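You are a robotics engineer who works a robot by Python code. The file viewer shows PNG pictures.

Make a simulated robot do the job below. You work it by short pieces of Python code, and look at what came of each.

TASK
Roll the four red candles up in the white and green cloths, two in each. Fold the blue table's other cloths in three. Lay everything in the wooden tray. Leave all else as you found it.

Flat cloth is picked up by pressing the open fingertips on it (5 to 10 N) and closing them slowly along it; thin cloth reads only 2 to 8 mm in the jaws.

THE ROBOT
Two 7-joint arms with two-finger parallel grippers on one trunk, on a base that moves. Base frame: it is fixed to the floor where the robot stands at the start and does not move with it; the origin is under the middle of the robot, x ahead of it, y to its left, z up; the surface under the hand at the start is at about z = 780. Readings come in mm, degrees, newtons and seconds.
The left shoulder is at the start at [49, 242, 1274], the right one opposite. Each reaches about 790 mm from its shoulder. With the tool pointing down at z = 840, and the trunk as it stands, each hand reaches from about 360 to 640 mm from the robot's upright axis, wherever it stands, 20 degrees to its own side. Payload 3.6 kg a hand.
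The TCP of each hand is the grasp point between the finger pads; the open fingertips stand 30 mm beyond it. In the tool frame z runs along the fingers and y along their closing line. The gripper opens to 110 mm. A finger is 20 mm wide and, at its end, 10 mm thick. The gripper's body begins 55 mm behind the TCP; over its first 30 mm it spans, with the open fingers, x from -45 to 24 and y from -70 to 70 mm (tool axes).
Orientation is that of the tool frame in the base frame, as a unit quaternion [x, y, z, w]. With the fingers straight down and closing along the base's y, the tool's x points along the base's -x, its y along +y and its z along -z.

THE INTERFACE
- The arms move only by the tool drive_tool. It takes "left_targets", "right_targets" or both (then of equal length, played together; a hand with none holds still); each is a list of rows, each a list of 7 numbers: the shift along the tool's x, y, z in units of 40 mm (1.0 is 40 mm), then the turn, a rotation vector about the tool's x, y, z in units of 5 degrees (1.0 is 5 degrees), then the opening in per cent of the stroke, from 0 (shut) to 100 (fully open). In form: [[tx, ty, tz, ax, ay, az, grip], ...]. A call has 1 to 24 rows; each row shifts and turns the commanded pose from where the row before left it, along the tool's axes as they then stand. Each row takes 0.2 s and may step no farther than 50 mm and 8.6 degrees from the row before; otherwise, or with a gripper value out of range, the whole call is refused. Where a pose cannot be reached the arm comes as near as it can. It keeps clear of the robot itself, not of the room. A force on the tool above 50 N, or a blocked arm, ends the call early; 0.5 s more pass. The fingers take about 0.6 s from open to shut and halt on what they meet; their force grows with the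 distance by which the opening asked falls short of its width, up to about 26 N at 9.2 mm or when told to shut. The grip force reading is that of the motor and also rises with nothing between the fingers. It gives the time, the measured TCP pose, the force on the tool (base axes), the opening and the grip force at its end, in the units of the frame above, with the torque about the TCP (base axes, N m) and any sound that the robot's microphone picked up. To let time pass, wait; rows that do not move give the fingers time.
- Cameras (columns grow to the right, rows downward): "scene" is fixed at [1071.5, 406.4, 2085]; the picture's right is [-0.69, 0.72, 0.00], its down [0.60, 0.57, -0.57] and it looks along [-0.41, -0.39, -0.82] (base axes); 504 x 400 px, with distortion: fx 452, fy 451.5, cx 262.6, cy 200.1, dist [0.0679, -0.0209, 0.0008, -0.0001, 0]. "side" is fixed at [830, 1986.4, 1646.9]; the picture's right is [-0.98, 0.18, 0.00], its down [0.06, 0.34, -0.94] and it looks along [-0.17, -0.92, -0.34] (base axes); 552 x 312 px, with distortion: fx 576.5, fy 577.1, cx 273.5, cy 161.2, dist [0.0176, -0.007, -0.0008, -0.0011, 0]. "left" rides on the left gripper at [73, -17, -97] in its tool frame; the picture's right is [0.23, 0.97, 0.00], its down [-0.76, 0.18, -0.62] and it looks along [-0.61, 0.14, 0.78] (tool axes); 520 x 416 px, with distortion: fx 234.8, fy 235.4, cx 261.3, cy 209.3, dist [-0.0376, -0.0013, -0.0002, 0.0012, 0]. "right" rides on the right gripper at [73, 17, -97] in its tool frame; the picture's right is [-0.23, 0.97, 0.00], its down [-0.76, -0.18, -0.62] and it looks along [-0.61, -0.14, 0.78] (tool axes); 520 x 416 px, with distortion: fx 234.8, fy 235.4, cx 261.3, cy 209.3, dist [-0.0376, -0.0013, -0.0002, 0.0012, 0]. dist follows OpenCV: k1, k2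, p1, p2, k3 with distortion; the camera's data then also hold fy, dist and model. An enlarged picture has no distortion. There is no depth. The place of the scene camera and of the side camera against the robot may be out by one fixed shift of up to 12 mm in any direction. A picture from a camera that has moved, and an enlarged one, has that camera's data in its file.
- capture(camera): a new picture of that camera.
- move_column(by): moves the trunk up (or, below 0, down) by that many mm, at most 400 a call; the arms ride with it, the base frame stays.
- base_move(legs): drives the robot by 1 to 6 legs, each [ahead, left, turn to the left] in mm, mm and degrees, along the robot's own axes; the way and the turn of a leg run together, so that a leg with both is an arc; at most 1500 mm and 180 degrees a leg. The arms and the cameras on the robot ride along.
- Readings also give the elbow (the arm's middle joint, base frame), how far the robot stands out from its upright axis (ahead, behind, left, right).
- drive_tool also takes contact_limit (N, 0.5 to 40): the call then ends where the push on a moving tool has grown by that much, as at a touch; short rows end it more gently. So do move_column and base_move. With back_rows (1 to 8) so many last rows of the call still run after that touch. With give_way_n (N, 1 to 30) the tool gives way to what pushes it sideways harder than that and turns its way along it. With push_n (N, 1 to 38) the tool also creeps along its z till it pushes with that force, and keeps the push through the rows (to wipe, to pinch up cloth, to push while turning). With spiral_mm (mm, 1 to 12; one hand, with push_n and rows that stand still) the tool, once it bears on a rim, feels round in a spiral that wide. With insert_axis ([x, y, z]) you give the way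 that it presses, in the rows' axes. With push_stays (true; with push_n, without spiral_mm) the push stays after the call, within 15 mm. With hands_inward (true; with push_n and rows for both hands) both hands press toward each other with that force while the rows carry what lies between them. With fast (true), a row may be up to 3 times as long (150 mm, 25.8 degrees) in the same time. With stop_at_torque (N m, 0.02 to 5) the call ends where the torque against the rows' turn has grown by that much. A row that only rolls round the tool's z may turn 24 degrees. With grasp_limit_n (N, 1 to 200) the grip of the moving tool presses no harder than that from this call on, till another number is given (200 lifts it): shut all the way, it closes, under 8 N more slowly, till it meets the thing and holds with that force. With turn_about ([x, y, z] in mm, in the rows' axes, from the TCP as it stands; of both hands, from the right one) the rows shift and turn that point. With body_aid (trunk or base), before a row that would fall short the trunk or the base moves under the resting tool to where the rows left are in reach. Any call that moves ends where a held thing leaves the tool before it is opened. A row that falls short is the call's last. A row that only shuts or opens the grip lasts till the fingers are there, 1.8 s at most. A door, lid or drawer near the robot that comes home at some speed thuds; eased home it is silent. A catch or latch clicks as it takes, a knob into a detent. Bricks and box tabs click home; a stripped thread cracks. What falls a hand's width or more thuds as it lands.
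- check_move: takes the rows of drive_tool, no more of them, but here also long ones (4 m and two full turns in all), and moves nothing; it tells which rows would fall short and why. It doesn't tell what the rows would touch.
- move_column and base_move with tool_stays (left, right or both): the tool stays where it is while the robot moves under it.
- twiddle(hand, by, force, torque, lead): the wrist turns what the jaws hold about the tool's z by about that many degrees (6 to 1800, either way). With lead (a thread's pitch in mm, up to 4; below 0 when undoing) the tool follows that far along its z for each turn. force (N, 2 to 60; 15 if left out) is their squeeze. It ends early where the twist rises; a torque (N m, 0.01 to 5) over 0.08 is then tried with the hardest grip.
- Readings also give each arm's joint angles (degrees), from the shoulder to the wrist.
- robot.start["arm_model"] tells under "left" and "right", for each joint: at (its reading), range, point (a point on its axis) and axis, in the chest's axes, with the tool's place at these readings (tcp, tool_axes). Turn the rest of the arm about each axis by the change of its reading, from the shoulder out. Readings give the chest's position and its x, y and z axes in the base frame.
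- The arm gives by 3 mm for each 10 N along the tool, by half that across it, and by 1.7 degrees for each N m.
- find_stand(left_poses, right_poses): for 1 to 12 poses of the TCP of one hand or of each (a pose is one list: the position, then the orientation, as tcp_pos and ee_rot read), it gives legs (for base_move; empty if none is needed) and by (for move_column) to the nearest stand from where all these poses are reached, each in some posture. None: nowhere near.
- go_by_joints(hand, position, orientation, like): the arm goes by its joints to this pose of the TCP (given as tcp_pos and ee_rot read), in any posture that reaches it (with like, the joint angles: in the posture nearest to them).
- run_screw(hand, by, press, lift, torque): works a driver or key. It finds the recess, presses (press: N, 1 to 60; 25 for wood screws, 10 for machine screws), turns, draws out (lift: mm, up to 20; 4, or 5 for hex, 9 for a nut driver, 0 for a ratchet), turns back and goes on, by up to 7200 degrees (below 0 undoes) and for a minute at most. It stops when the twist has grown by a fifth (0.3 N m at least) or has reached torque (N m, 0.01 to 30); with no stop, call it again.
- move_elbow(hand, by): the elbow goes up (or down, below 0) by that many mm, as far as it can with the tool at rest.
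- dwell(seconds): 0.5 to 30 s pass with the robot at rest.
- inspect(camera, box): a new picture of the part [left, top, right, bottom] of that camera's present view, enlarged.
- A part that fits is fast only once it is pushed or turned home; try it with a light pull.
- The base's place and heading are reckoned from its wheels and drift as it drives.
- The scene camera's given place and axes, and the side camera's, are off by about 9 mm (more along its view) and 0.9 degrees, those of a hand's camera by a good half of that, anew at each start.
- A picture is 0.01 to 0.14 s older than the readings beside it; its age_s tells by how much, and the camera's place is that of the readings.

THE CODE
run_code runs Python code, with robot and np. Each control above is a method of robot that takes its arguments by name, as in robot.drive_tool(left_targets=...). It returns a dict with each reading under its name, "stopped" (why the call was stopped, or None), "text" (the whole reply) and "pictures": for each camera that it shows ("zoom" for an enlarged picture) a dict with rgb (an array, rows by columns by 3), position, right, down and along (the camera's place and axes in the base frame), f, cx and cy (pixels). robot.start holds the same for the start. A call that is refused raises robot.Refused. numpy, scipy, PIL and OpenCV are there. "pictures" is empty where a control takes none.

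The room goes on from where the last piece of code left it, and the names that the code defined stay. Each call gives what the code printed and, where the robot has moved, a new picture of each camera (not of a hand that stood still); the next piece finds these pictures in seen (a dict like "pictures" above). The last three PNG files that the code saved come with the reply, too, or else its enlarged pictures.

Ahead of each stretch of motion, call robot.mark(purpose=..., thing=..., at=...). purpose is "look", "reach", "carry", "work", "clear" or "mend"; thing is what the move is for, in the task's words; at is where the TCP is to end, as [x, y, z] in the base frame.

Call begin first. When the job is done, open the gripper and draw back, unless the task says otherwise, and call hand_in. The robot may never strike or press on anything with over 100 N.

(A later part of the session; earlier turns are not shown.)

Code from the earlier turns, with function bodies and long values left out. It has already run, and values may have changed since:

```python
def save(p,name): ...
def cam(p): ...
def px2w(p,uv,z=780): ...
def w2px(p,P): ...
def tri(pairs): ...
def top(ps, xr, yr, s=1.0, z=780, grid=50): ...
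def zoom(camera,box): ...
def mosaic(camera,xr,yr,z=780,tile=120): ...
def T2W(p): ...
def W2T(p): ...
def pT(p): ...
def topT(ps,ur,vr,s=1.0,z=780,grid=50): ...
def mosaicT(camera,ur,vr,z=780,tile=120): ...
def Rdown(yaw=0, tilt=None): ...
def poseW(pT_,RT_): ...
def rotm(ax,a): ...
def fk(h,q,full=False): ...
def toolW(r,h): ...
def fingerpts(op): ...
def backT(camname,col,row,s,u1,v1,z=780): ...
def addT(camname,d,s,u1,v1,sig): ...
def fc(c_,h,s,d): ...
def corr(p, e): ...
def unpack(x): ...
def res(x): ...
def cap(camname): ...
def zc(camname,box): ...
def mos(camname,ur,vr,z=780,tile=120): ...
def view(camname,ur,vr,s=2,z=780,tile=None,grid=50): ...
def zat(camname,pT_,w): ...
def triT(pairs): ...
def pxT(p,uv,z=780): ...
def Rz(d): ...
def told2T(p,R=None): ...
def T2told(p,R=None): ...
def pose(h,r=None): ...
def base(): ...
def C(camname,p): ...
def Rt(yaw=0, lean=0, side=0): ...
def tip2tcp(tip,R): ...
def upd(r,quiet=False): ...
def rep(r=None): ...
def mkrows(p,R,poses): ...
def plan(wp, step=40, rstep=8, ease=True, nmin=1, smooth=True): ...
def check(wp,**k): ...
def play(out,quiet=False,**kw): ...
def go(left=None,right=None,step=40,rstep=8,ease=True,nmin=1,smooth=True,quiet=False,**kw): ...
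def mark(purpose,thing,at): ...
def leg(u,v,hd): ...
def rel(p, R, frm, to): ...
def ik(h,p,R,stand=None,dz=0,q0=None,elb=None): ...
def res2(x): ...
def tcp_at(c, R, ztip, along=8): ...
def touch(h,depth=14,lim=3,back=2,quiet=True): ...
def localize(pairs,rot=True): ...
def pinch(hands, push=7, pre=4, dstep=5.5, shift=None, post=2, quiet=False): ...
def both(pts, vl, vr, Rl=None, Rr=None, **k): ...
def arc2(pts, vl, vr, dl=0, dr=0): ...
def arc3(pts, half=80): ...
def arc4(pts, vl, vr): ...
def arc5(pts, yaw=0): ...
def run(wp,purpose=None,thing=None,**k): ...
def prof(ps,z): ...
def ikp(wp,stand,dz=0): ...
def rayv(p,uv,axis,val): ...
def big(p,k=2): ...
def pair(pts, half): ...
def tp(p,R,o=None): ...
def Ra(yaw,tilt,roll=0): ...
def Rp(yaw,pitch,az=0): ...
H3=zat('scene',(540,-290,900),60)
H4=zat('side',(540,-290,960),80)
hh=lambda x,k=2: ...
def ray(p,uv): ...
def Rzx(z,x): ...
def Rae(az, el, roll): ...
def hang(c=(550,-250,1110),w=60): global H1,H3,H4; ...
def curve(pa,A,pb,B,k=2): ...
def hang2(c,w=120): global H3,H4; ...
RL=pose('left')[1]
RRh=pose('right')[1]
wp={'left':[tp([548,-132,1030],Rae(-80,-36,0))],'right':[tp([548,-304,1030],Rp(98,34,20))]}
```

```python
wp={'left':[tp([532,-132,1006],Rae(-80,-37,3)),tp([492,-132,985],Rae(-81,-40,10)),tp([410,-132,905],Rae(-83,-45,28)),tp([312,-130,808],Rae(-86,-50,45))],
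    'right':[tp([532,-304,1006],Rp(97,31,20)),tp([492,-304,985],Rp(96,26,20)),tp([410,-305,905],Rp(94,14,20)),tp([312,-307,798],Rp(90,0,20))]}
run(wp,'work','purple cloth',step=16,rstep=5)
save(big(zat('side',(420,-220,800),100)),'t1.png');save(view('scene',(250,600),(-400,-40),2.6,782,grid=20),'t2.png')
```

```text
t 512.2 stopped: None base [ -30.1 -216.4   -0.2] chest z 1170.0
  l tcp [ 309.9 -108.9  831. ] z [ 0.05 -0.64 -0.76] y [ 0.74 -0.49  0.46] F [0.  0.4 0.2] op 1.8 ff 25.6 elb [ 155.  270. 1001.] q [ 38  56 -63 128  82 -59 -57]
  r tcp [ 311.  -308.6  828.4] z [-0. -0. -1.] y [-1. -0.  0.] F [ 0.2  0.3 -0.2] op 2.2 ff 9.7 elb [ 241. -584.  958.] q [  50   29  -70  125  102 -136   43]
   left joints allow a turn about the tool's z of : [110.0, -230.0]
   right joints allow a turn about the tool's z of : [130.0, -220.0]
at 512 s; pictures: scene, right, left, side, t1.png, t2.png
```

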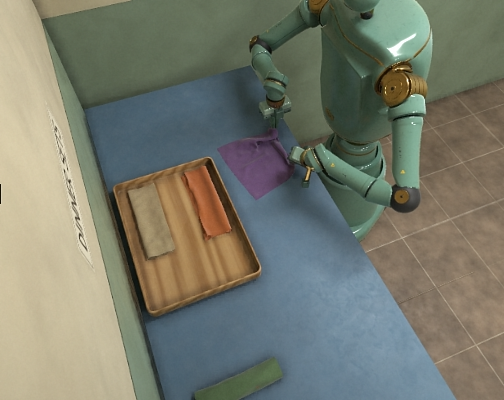

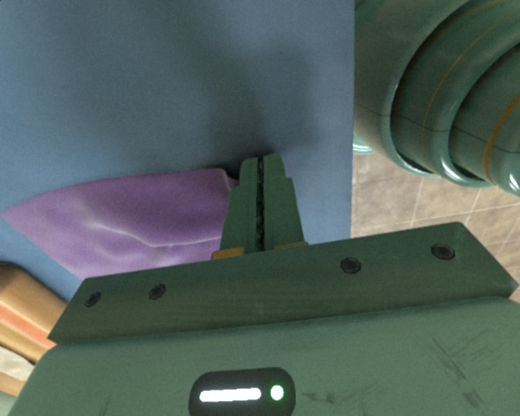

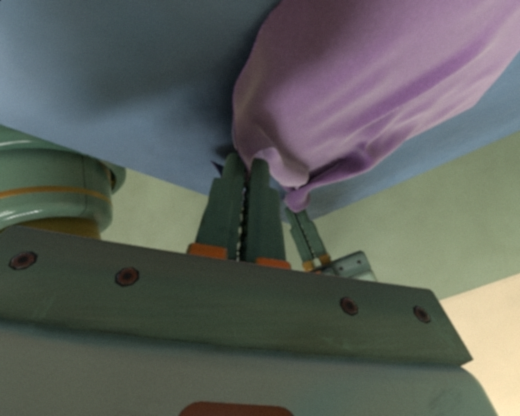

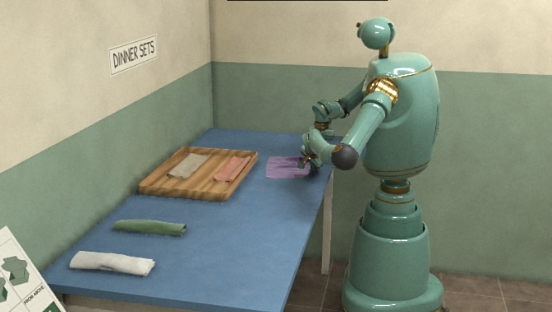

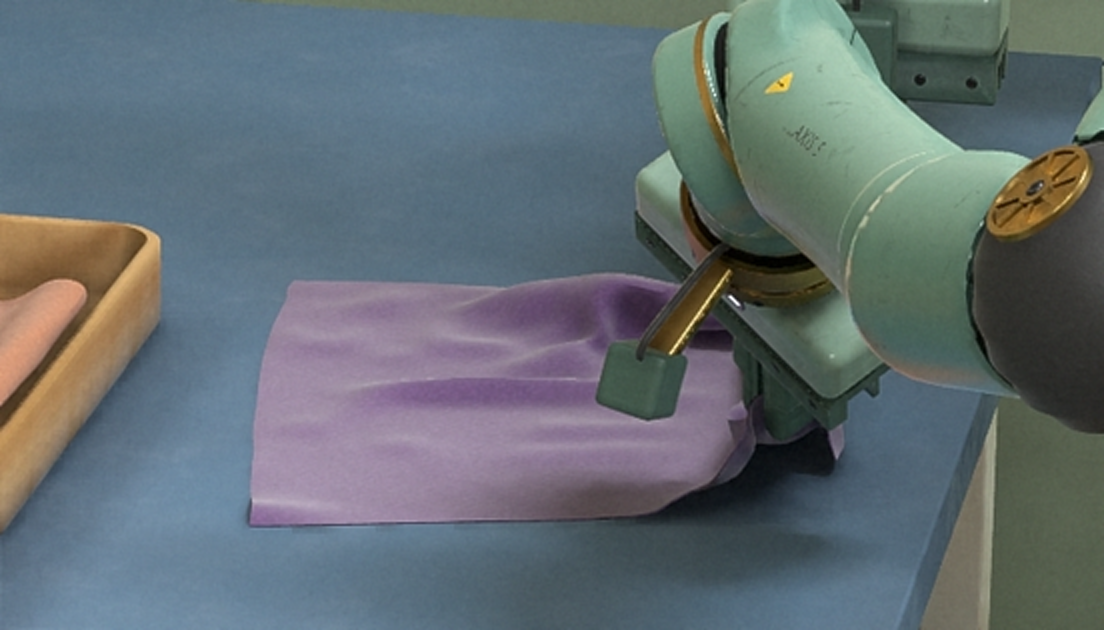

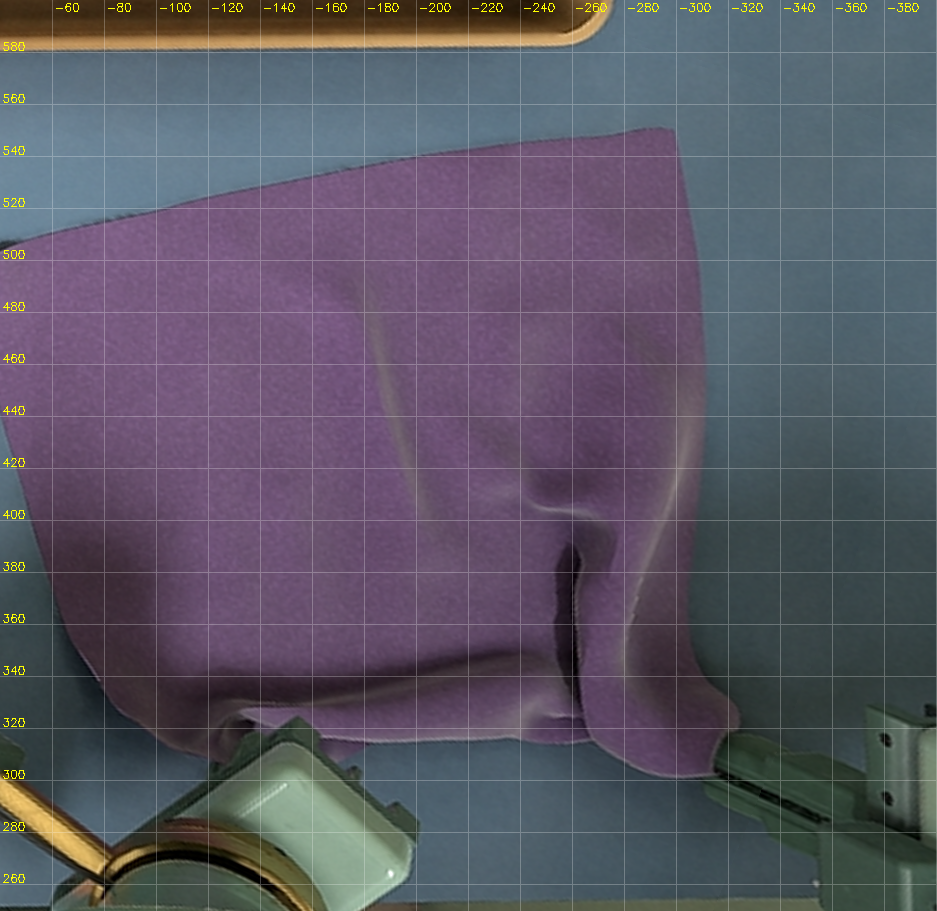

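```python
mark('clear','purple cloth',(311,-307,850))
go(left=[(None,None,24)],right=[(None,None,26)],nmin=3,ease=False,quiet=True)
b=arc5([(420,-70,457,-288,812,0,33)],10)
wp={'left':[tp([310,-108,838],Rae(-86,-52,42),28),tp([365,-82,850],Rt(-72,18),33)]+b['left'],'right':[tp([311,-308,832],Rt(90),30),tp([385,-300,850],Rt(95),33)]+b['right']}
run(wp,'reach','purple cloth',step=26)
save(view('left',(270,560),(-200,20),3,782,grid=20,tile=160),'t1.png')
save(view('right',(270,580),(-380,-160),3,782,grid=20,tile=160),'t2.png')
```

```text
t 516.9 stopped: None base [ -30.1 -216.4   -0.2] chest z 1169.9
  l tcp [419.8 -70.5 841.9] z [-0.  0. -1.] y [ 0.99  0.17 -0.  ] F [-0.2  0.2  0.2] op 31.5 ff 0.0 elb [ 279.  191. 1033.] q [  68   37  -77  107  100 -111   23]
  r tcp [ 456.8 -288.   841.9] z [ 0.  0. -1.] y [-0.98 -0.17 -0.  ] F [0.1 0.6 0.1] op 33.3 ff 0.1 elb [ 279. -514.  966.] q [  56   15  -55   94   99 -138   10]
   left joints allow a turn about the tool's z of : [200.0, -150.0]
   right joints allow a turn about the tool's z of : [160.0, -190.0]
at 517 s; pictures: scene, right, left, side, t1.png, t2.png
```

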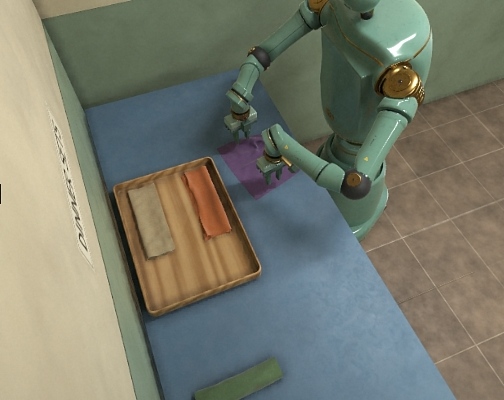

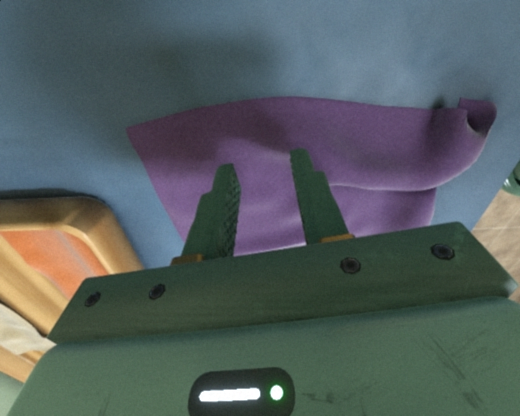

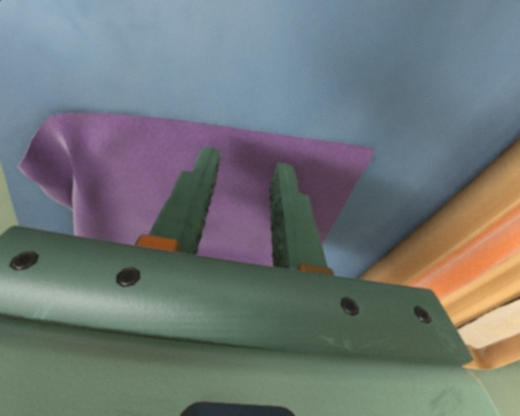

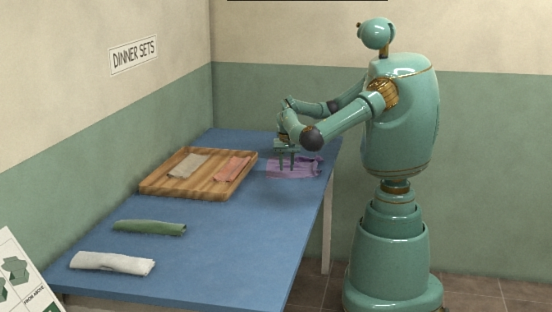

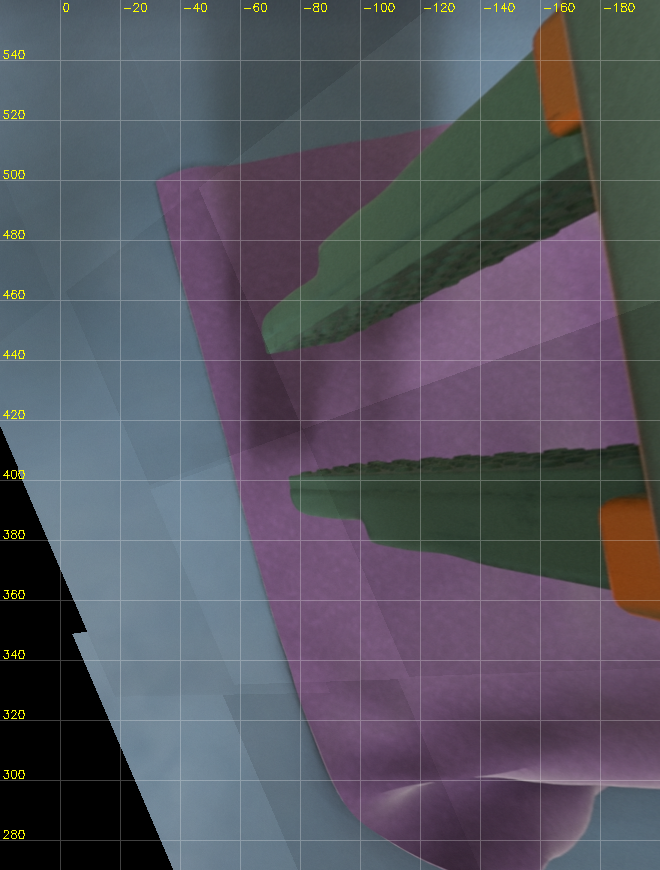

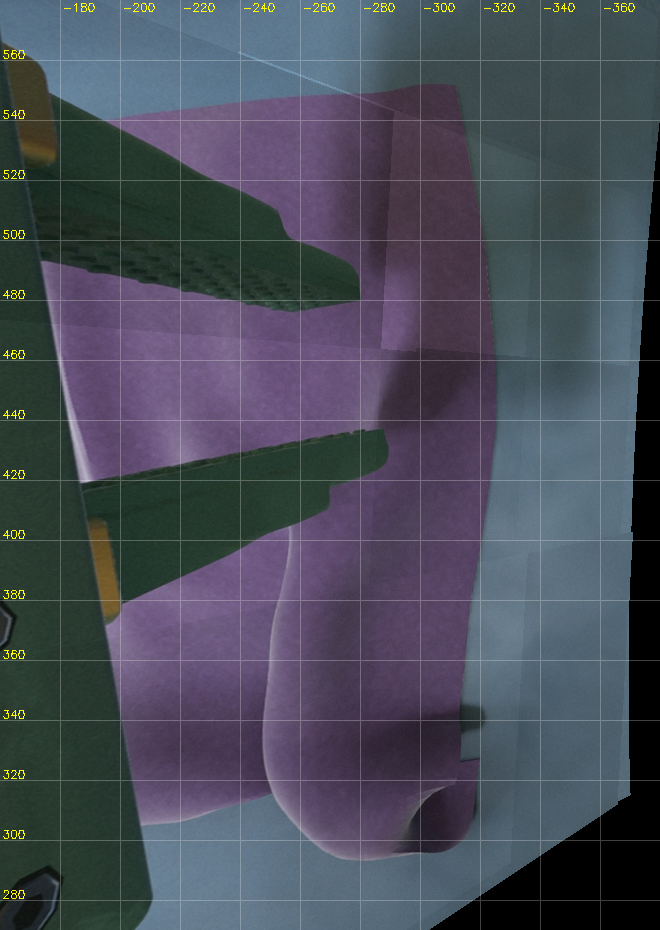

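```python
wp={'left':[tp([415,-72,787],Rt(-77),33)],'right':[tp([459,-307,787],Rt(97),33)]}
run(wp,'reach','purple cloth',step=14,quiet=True)
mark('work','purple cloth',(459,-307,811))
r=pinch(['left','right'])
```

```text
t 525.4 stopped: None base [ -30.1 -216.4   -0.2] chest z 1169.7
  l tcp [415.2 -72.2 811.8] z [-0.  0. -1.] y [ 0.97  0.23 -0.  ] F [-1.1  1.2  6.5] op 2.0 ff 25.8 elb [ 272.  187. 1017.] q [  64   36  -77  105   95 -108   24]
  r tcp [ 459.3 -307.   811.4] z [ 0.  0. -1.] y [-0.99 -0.12 -0.  ] F [-0.5 -0.6  5.6] op 2.0 ff 15.5 elb [ 265. -524.  953.] q [  52   16  -54   92   92 -132    5]
   left_mean force : [-0.53, 0.31, 6.35]
   right_mean force : [-0.04, 0.26, 6.52]
   left joints allow a turn about the tool's z of : [190.0, -150.0]
   right joints allow a turn about the tool's z of : [160.0, -170.0]
at 525 s; pictures: scene, right, left, side
```

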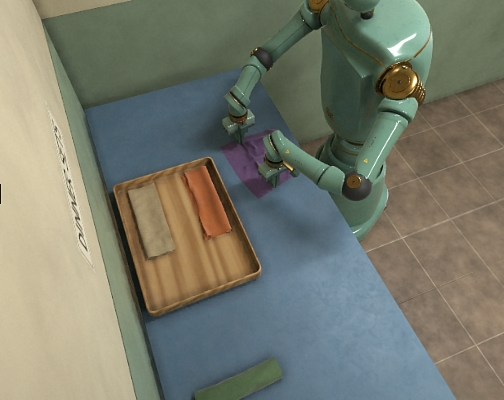

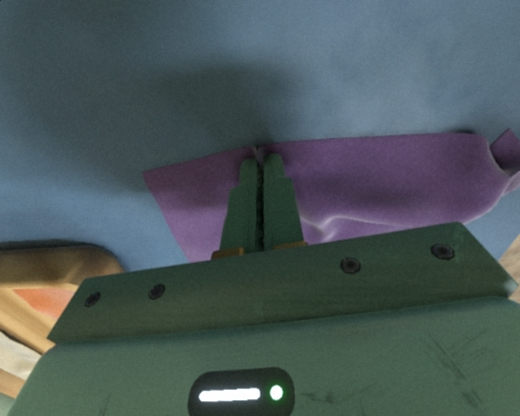

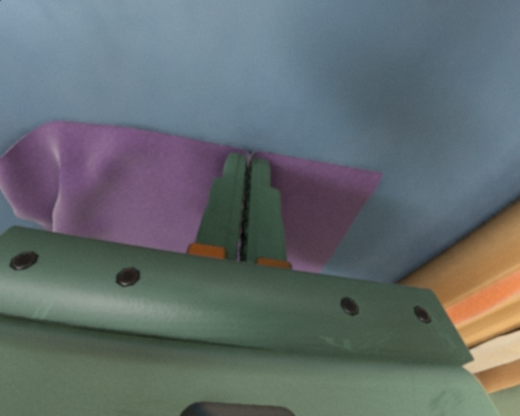

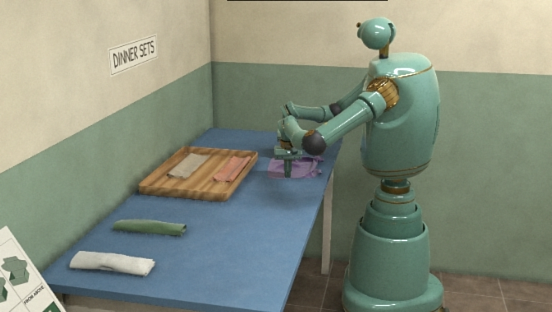

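```python
a={'left':[tp([415,-72,800],Rt(-77))],'right':[tp([459,-307,800],Rt(97))]}
b=pair([(445,-198,-83,900,4),(500,-215,-90,1038,16)],[121,123])
wp={h:a[h]+b[h] for h in a}
run(wp,'work','purple cloth',step=26)
robot.dwell(seconds=0.6)
hang2((500,-215,930),110)
save(np.hstack([big(zc('right',(200,20,380,260)),1.5),big(zc('left',(130,20,330,240)),1.5)]),'t1.png')
```

```text
t 528.8 stopped: None base [ -30.1 -216.4   -0.2] chest z 1170.0
  l tcp [ 491.2  -91.4 1063.6] z [ 0.28  0.   -0.96] y [0.96 0.   0.28] F [-0.2  0.1  0.3] op 1.9 ff 26.2 elb [ 325.  172. 1160.] q [  96   33  -72  106  120 -126   24]
  r tcp [ 493.  -338.2 1064. ] z [ 0.27  0.   -0.96] y [-0.96 -0.   -0.27] F [ 0.1  0.6 -0.3] op 2.0 ff 15.8 elb [ 331. -583. 1132.] q [  90   28  -62  105  126 -141   32]
   left joints allow a turn about the tool's z of : [210.0, -160.0]
   right joints allow a turn about the tool's z of : [190.0, -220.0]
at 530 s; pictures: scene, right, left, side, t2.png, t3.png, t1.png
```

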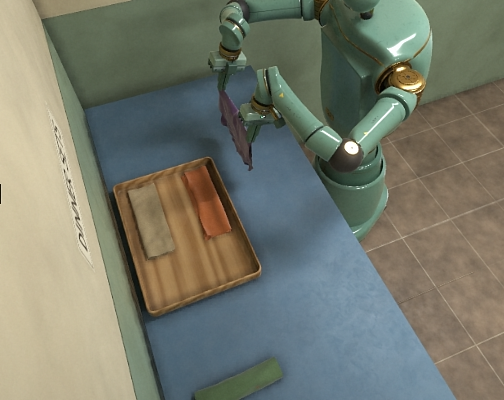

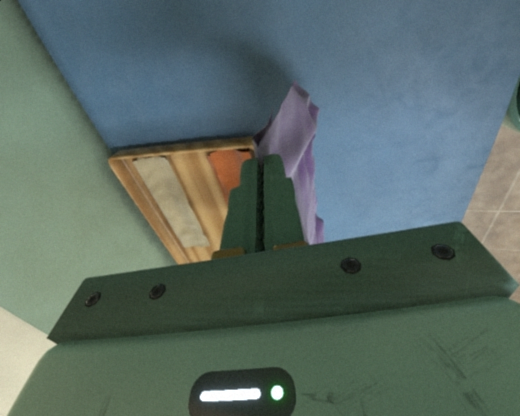

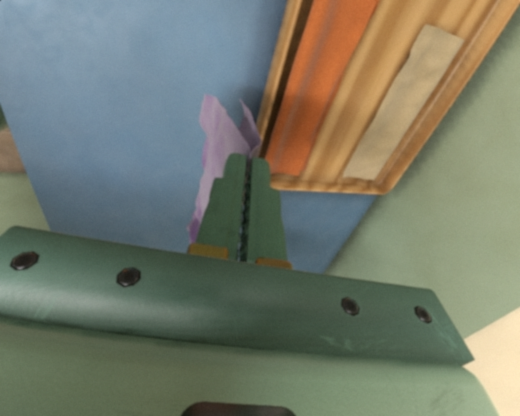

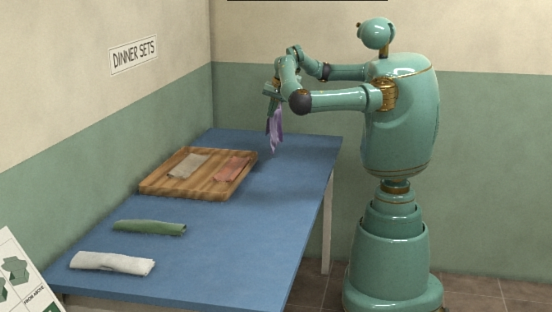

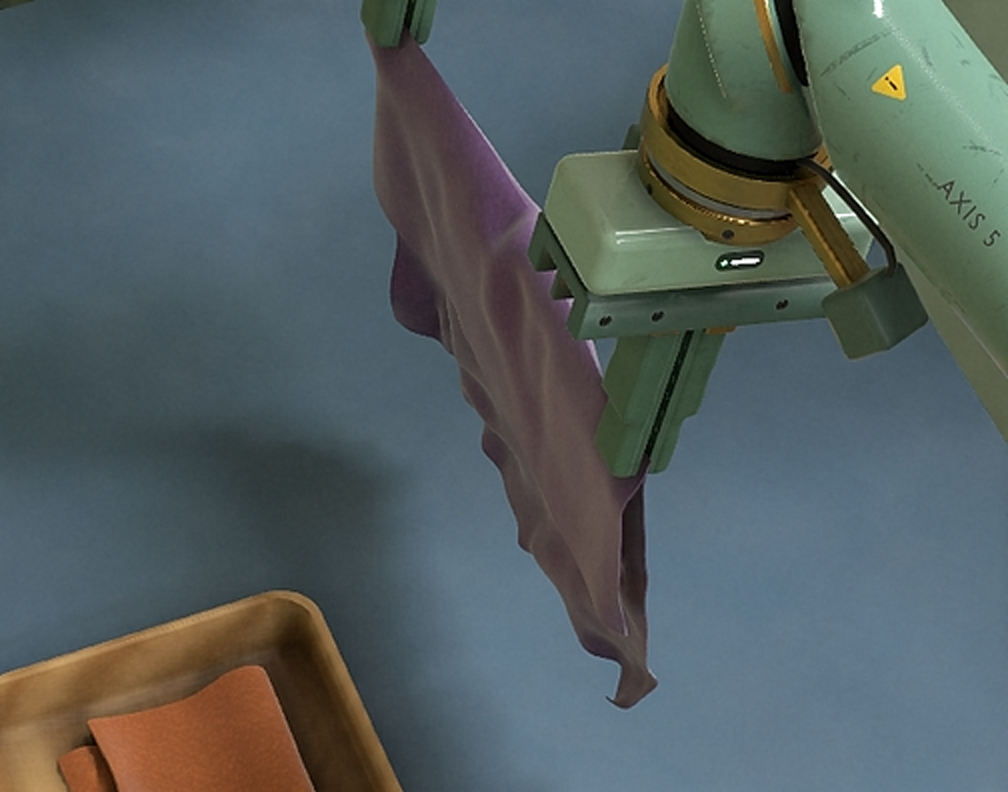

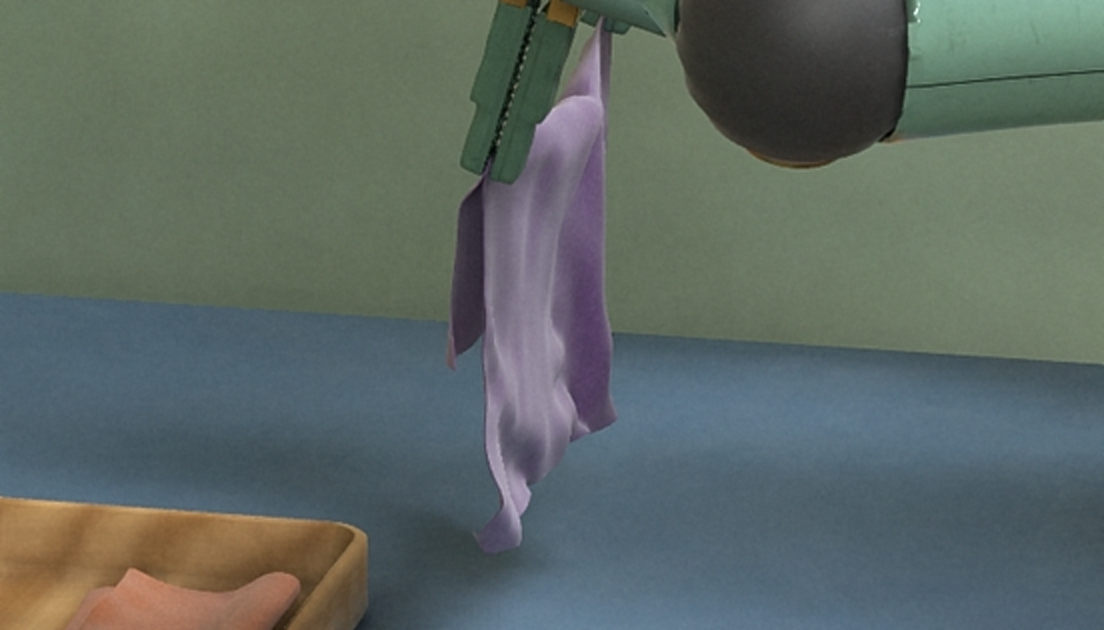

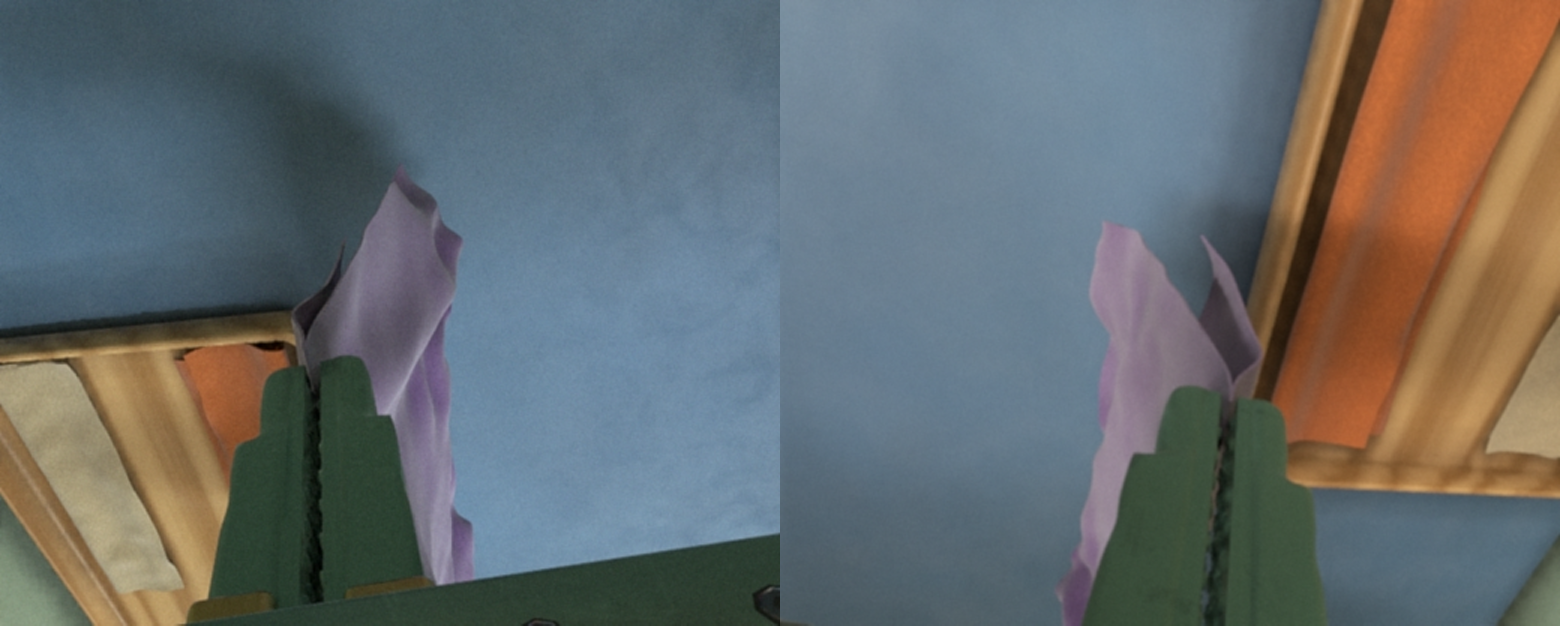

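```python
mark('carry','purple cloth',(600,-205,1064))
upd(robot.base_move(legs=[leg(77,-86,0)]),True)
pl=cap('left');pr=cap('right')
save(np.vstack([topT([pl],(560,970),(-300,200),1.5,818,50),topT([pr],(560,970),(-300,200),1.5,818,50)]),'t1.png');rep()
```

```text
t 532.3 stopped: None base [ 72.5 -79.3  -0.3] chest z 1169.9
  l tcp [ 601.1   45.8 1063.1] z [ 0.28  0.   -0.96] y [0.96 0.01 0.28] F [0.1 0.6 0.7] op 1.9 ff 25.9 elb [ 434.  308. 1160.] q [  96   33  -72  106  120 -126   24]
  r tcp [ 603.5 -201.4 1064.2] z [ 0.27  0.   -0.96] y [-0.96 -0.01 -0.27] F [ 0.4  0.6 -0.3] op 2.0 ff 15.6 elb [ 441. -447. 1132.] q [  90   28  -62  105  126 -141   32]
at 532 s; pictures: scene, right, left, side, t1.png
```

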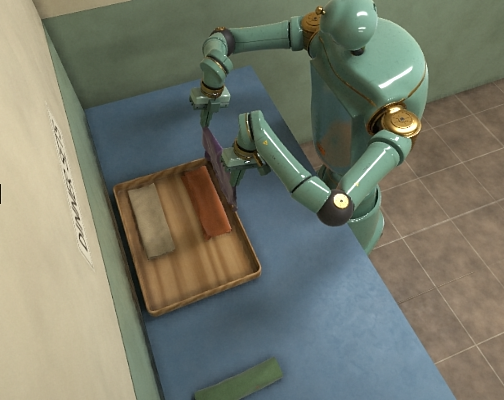

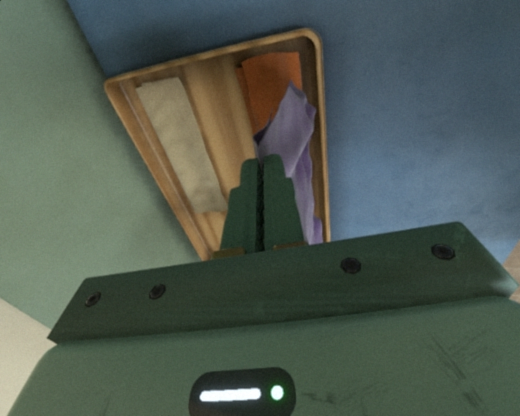

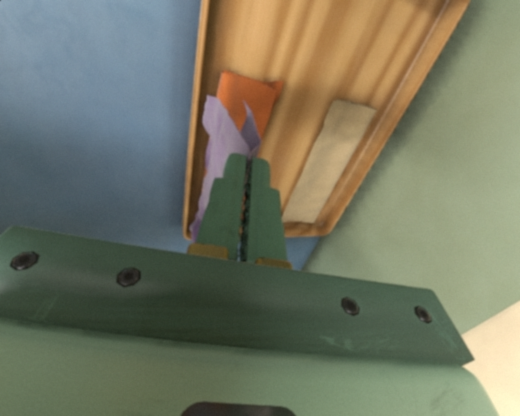

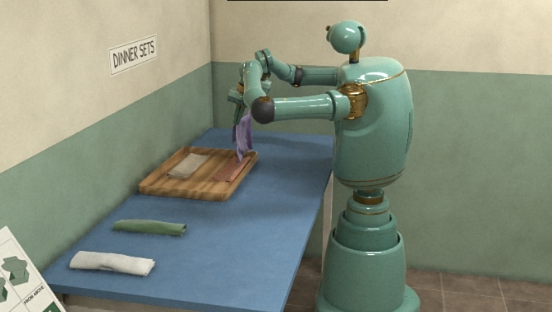

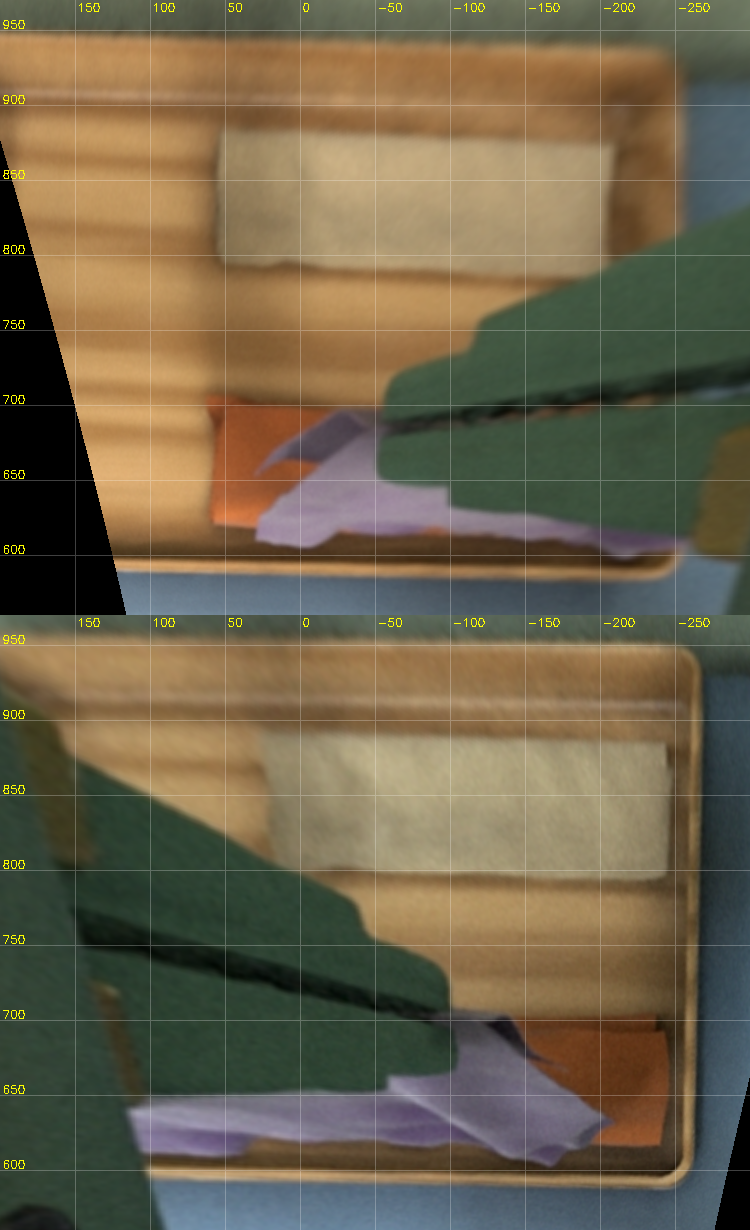

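```python
wp=arc5([(730,36,733,-214,1025,22),(806,32,809,-220,985,29)])
run(wp,'carry','purple cloth',step=22)
robot.dwell(seconds=0.6)
hang2((806,-90,870),105)
save(np.hstack([big(zc('right',(200,20,380,260)),1.5),big(zc('left',(130,20,330,240)),1.5)]),'t1.png')
ikp(arc5([(722,32,725,-220,866,8),(792,32,795,-220,796,24),(812,32,815,-220,796,31)]),None)
```

```text
t 537.2 stopped: None base [ 72.1 -79.7  -0.3] chest z 1169.7
  l tcp [ 789.9   30.7 1012.1] z [ 0.49  0.   -0.87] y [ 0.87 -0.    0.49] F [-0.2  0.1  0.2] op 1.9 ff 26.7 elb [ 462.  205. 1117.] q [ 88  13 -64  59  78 -97 -20]
  r tcp [ 792.7 -219.8 1010.9] z [ 0.48  0.   -0.87] y [-0.87  0.   -0.48] F [ 0.1  0.3 -0.1] op 2.0 ff 15.1 elb [ 456. -364. 1090.] q [  82   12  -49   62   71 -106  -23]
   left joints allow a turn about the tool's z of : [150.0, -230.0]
   right joints allow a turn about the tool's z of : [230.0, -150.0]
l [718.  32. 896.] [  80.   11.  -66.   56.   92. -108.  -16.] 0.0 [ 454.  197. 1073.]
l [780.  32. 823.] [ 77.   5. -74.  38.  71. -72. -33.] 0.0 [ 449.  160. 1054.]
l [797.  32. 822.] [ 76.   5. -76.  38.  64. -63. -32.] 0.0 [ 448.  160. 1051.]
r [ 721. -220.  896.] [  73.   10.  -50.   57.   83. -116.  -19.] 0.0 [ 442. -357. 1045.]
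r [ 783. -220.  823.] [ 72.   6. -59.  40.  61. -76. -38.] 0.0 [ 441. -331. 1038.]
r [ 800. -220.  822.] [ 72.   6. -61.  40.  55. -67. -38.] 0.0 [ 439. -332. 1034.]
at 538 s; pictures: scene, right, left, side, t2.png, t3.png, t1.png
```

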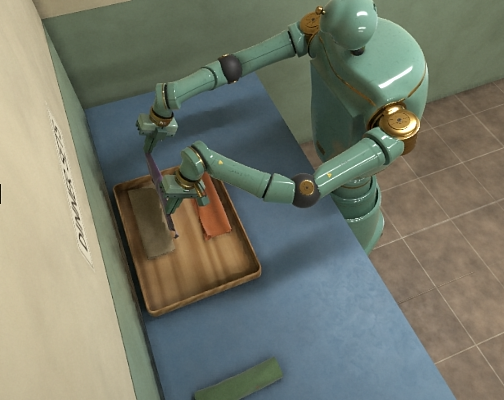

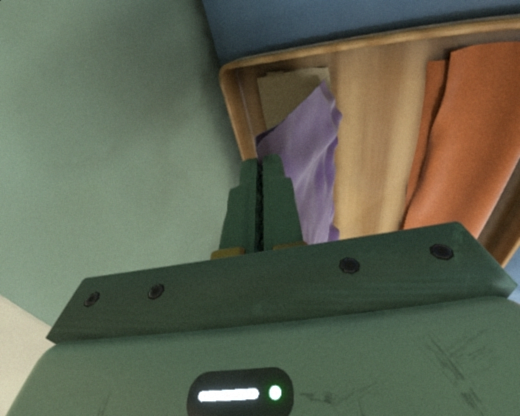

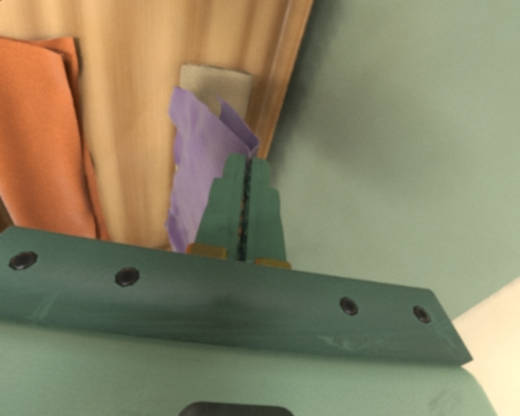

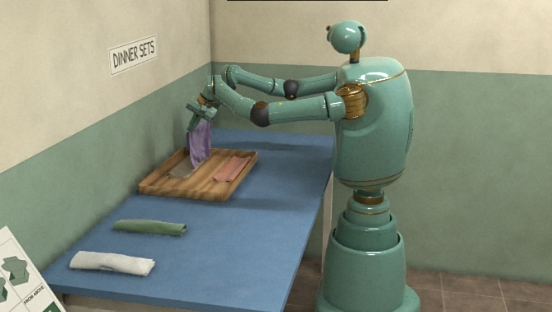

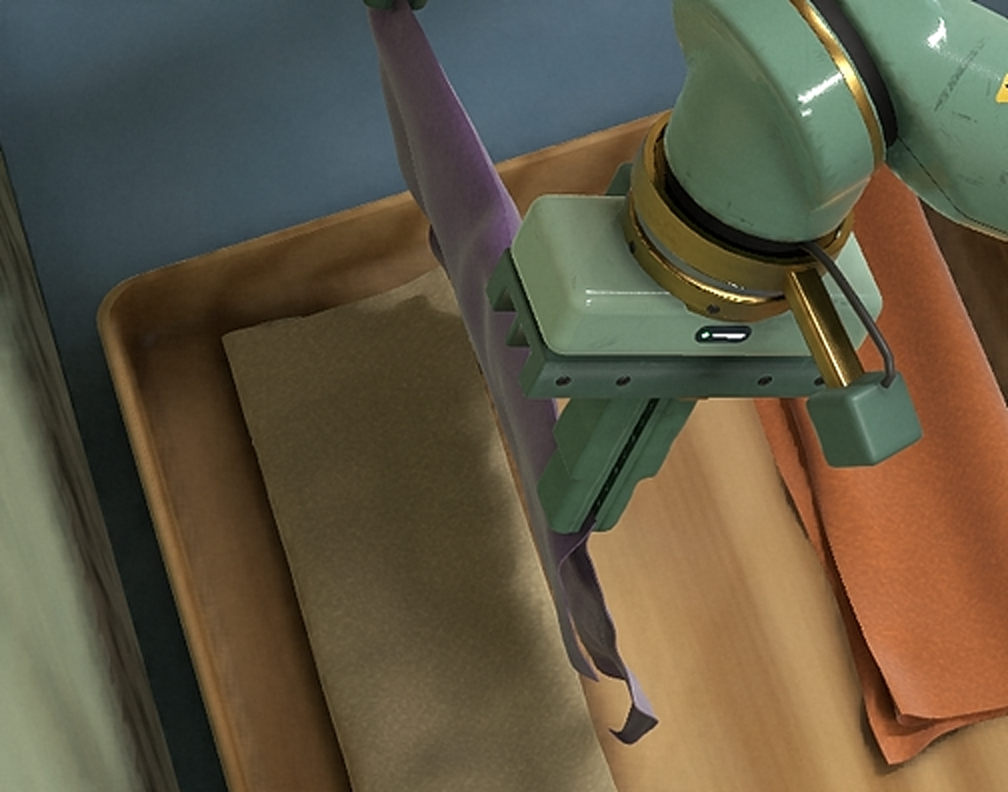

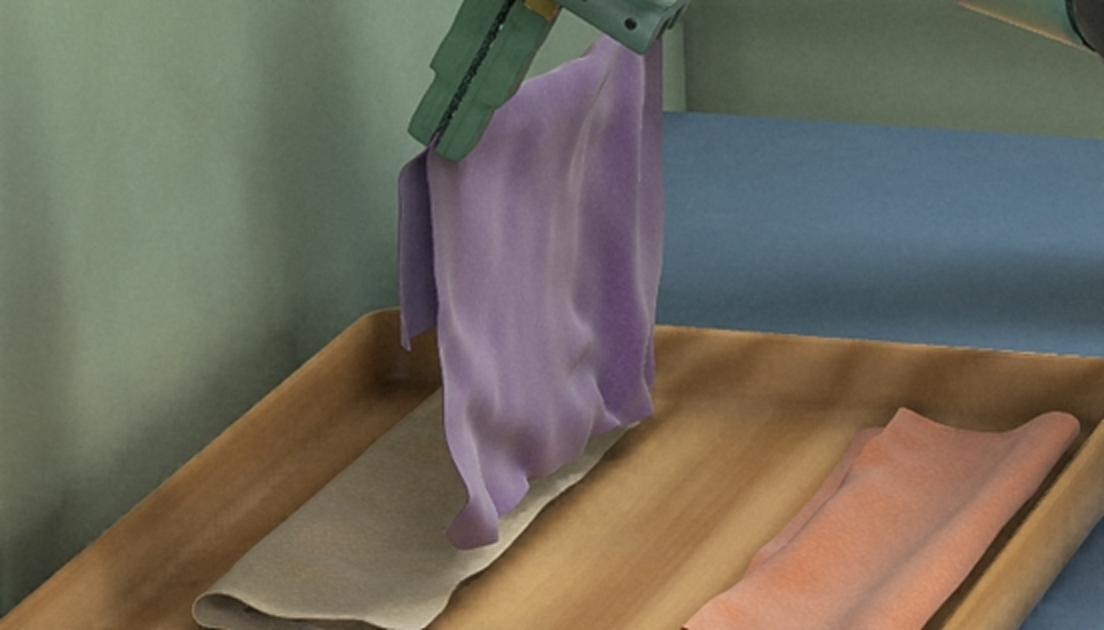

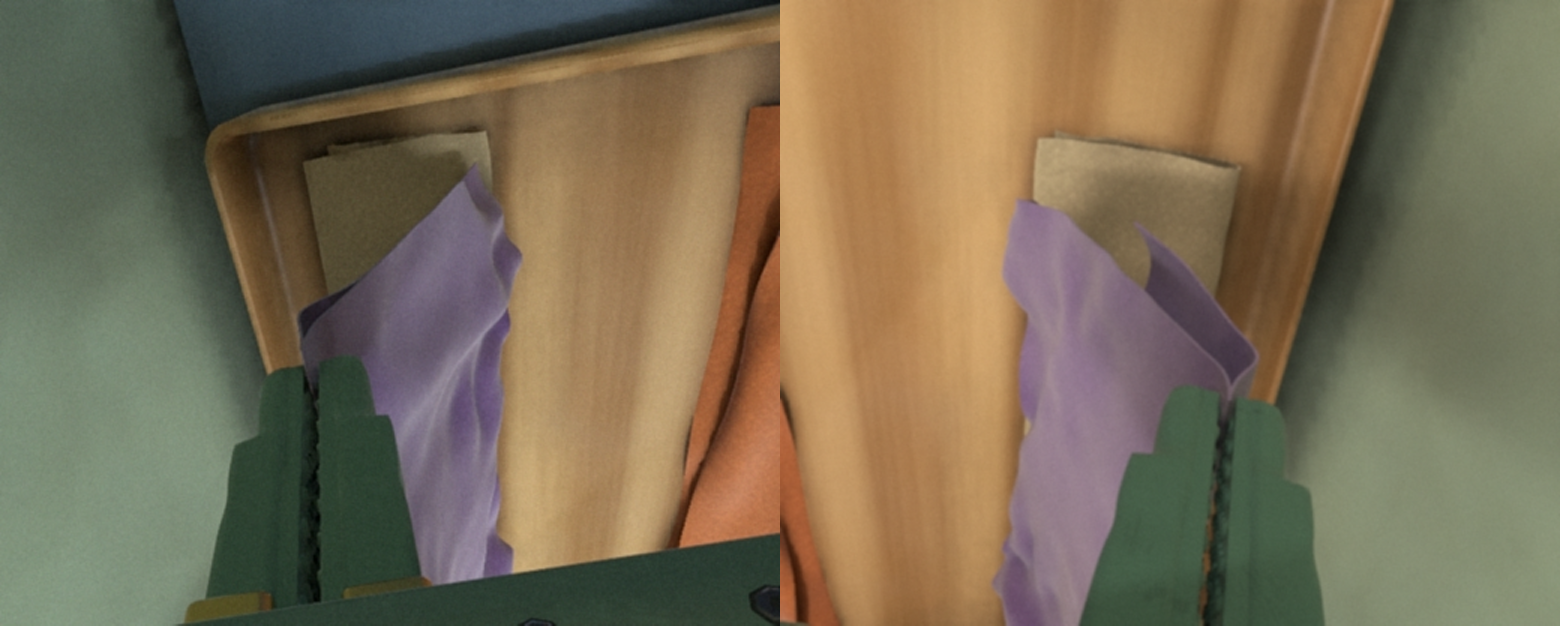

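```python
rep()
```

```text
t 537.2 stopped: None base [ 72.1 -79.7  -0.3] chest z 1169.7
  l tcp [ 789.9   30.7 1012.1] z [ 0.49  0.   -0.87] y [ 0.87 -0.    0.49] F [-0.2  0.1  0.2] op 1.9 ff 26.7 elb [ 462.  205. 1117.] q [ 88  13 -64  59  78 -97 -20]
  r tcp [ 792.7 -219.8 1010.9] z [ 0.48  0.   -0.87] y [-0.87  0.   -0.48] F [ 0.1  0.3 -0.1] op 2.0 ff 15.1 elb [ 456. -364. 1090.] q [  82   12  -49   62   71 -106  -23]
   left joints allow a turn about the tool's z of : [150.0, -230.0]
   right joints allow a turn about the tool's z of : [230.0, -150.0]
at 538 s; pictures: none, as the robot has not moved
```

```python
a=cap('left');b=cap('right')
save(np.hstack([a['rgb'],b['rgb']]),'t1.png')
hang2([790,-90,870],170)
```

```text
at 538 s; pictures: t1.png, t2.png, t3.png
```

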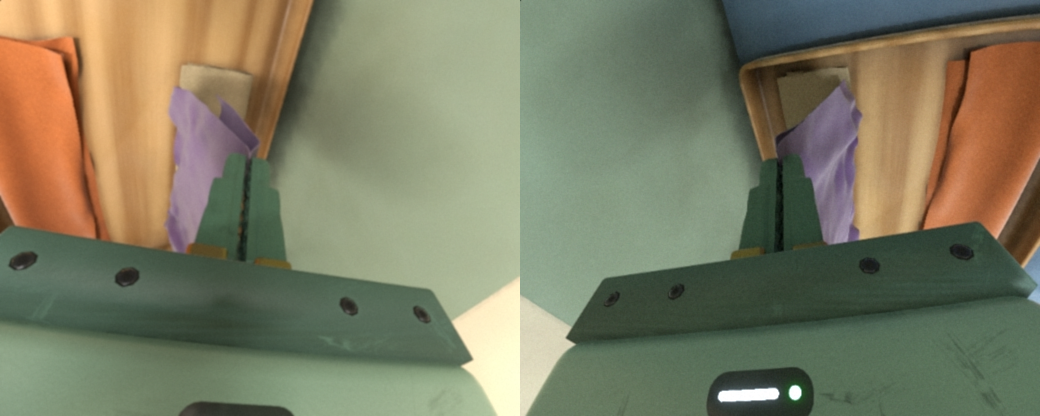

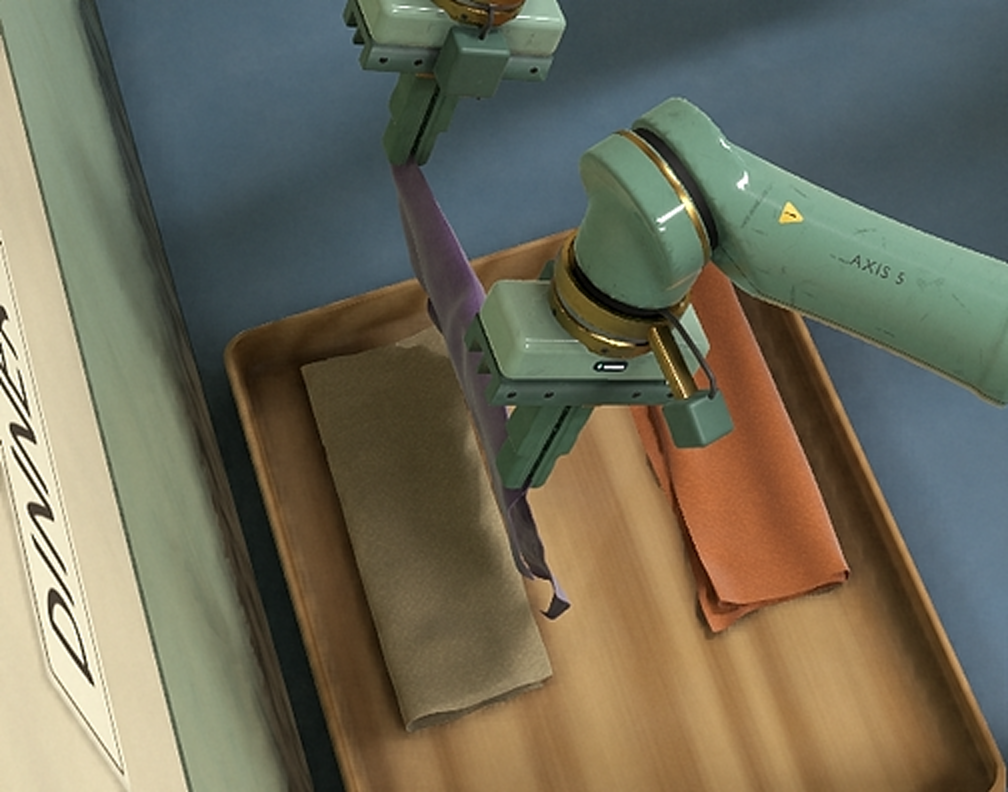

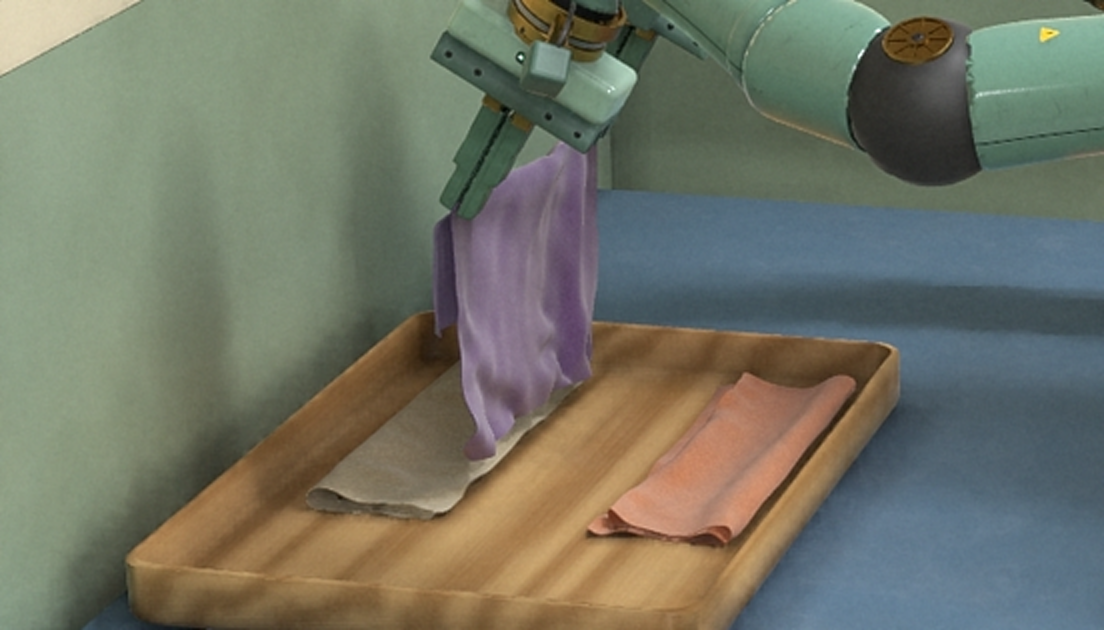

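```python
print(H3['rgb'].shape,H4['rgb'].shape)
k3=1008/H3['rgb'].shape[1];k4=1104/H4['rgb'].shape[1]
print(triT([(H3,(558/k3,614/k3)),(H4,(478/k4,457/k4))]))
Z1=zat('scene',[795,55,820],45);Z2=zat('side',[795,55,830],45)
save(big(Z1),'t1.png');save(big(Z2),'t2.png')
Z3=zc('left',[130,40,330,260]);Z4=zc('right',[200,40,400,260])
save(np.hstack([big(Z3),big(Z4)]),'t3.png')
```

```text
(396, 504, 3) (315, 552, 3)
(array([797.6,  39.2, 818.2]), [1.2, 1.2])
at 538 s; pictures: t1.png, t2.png
```

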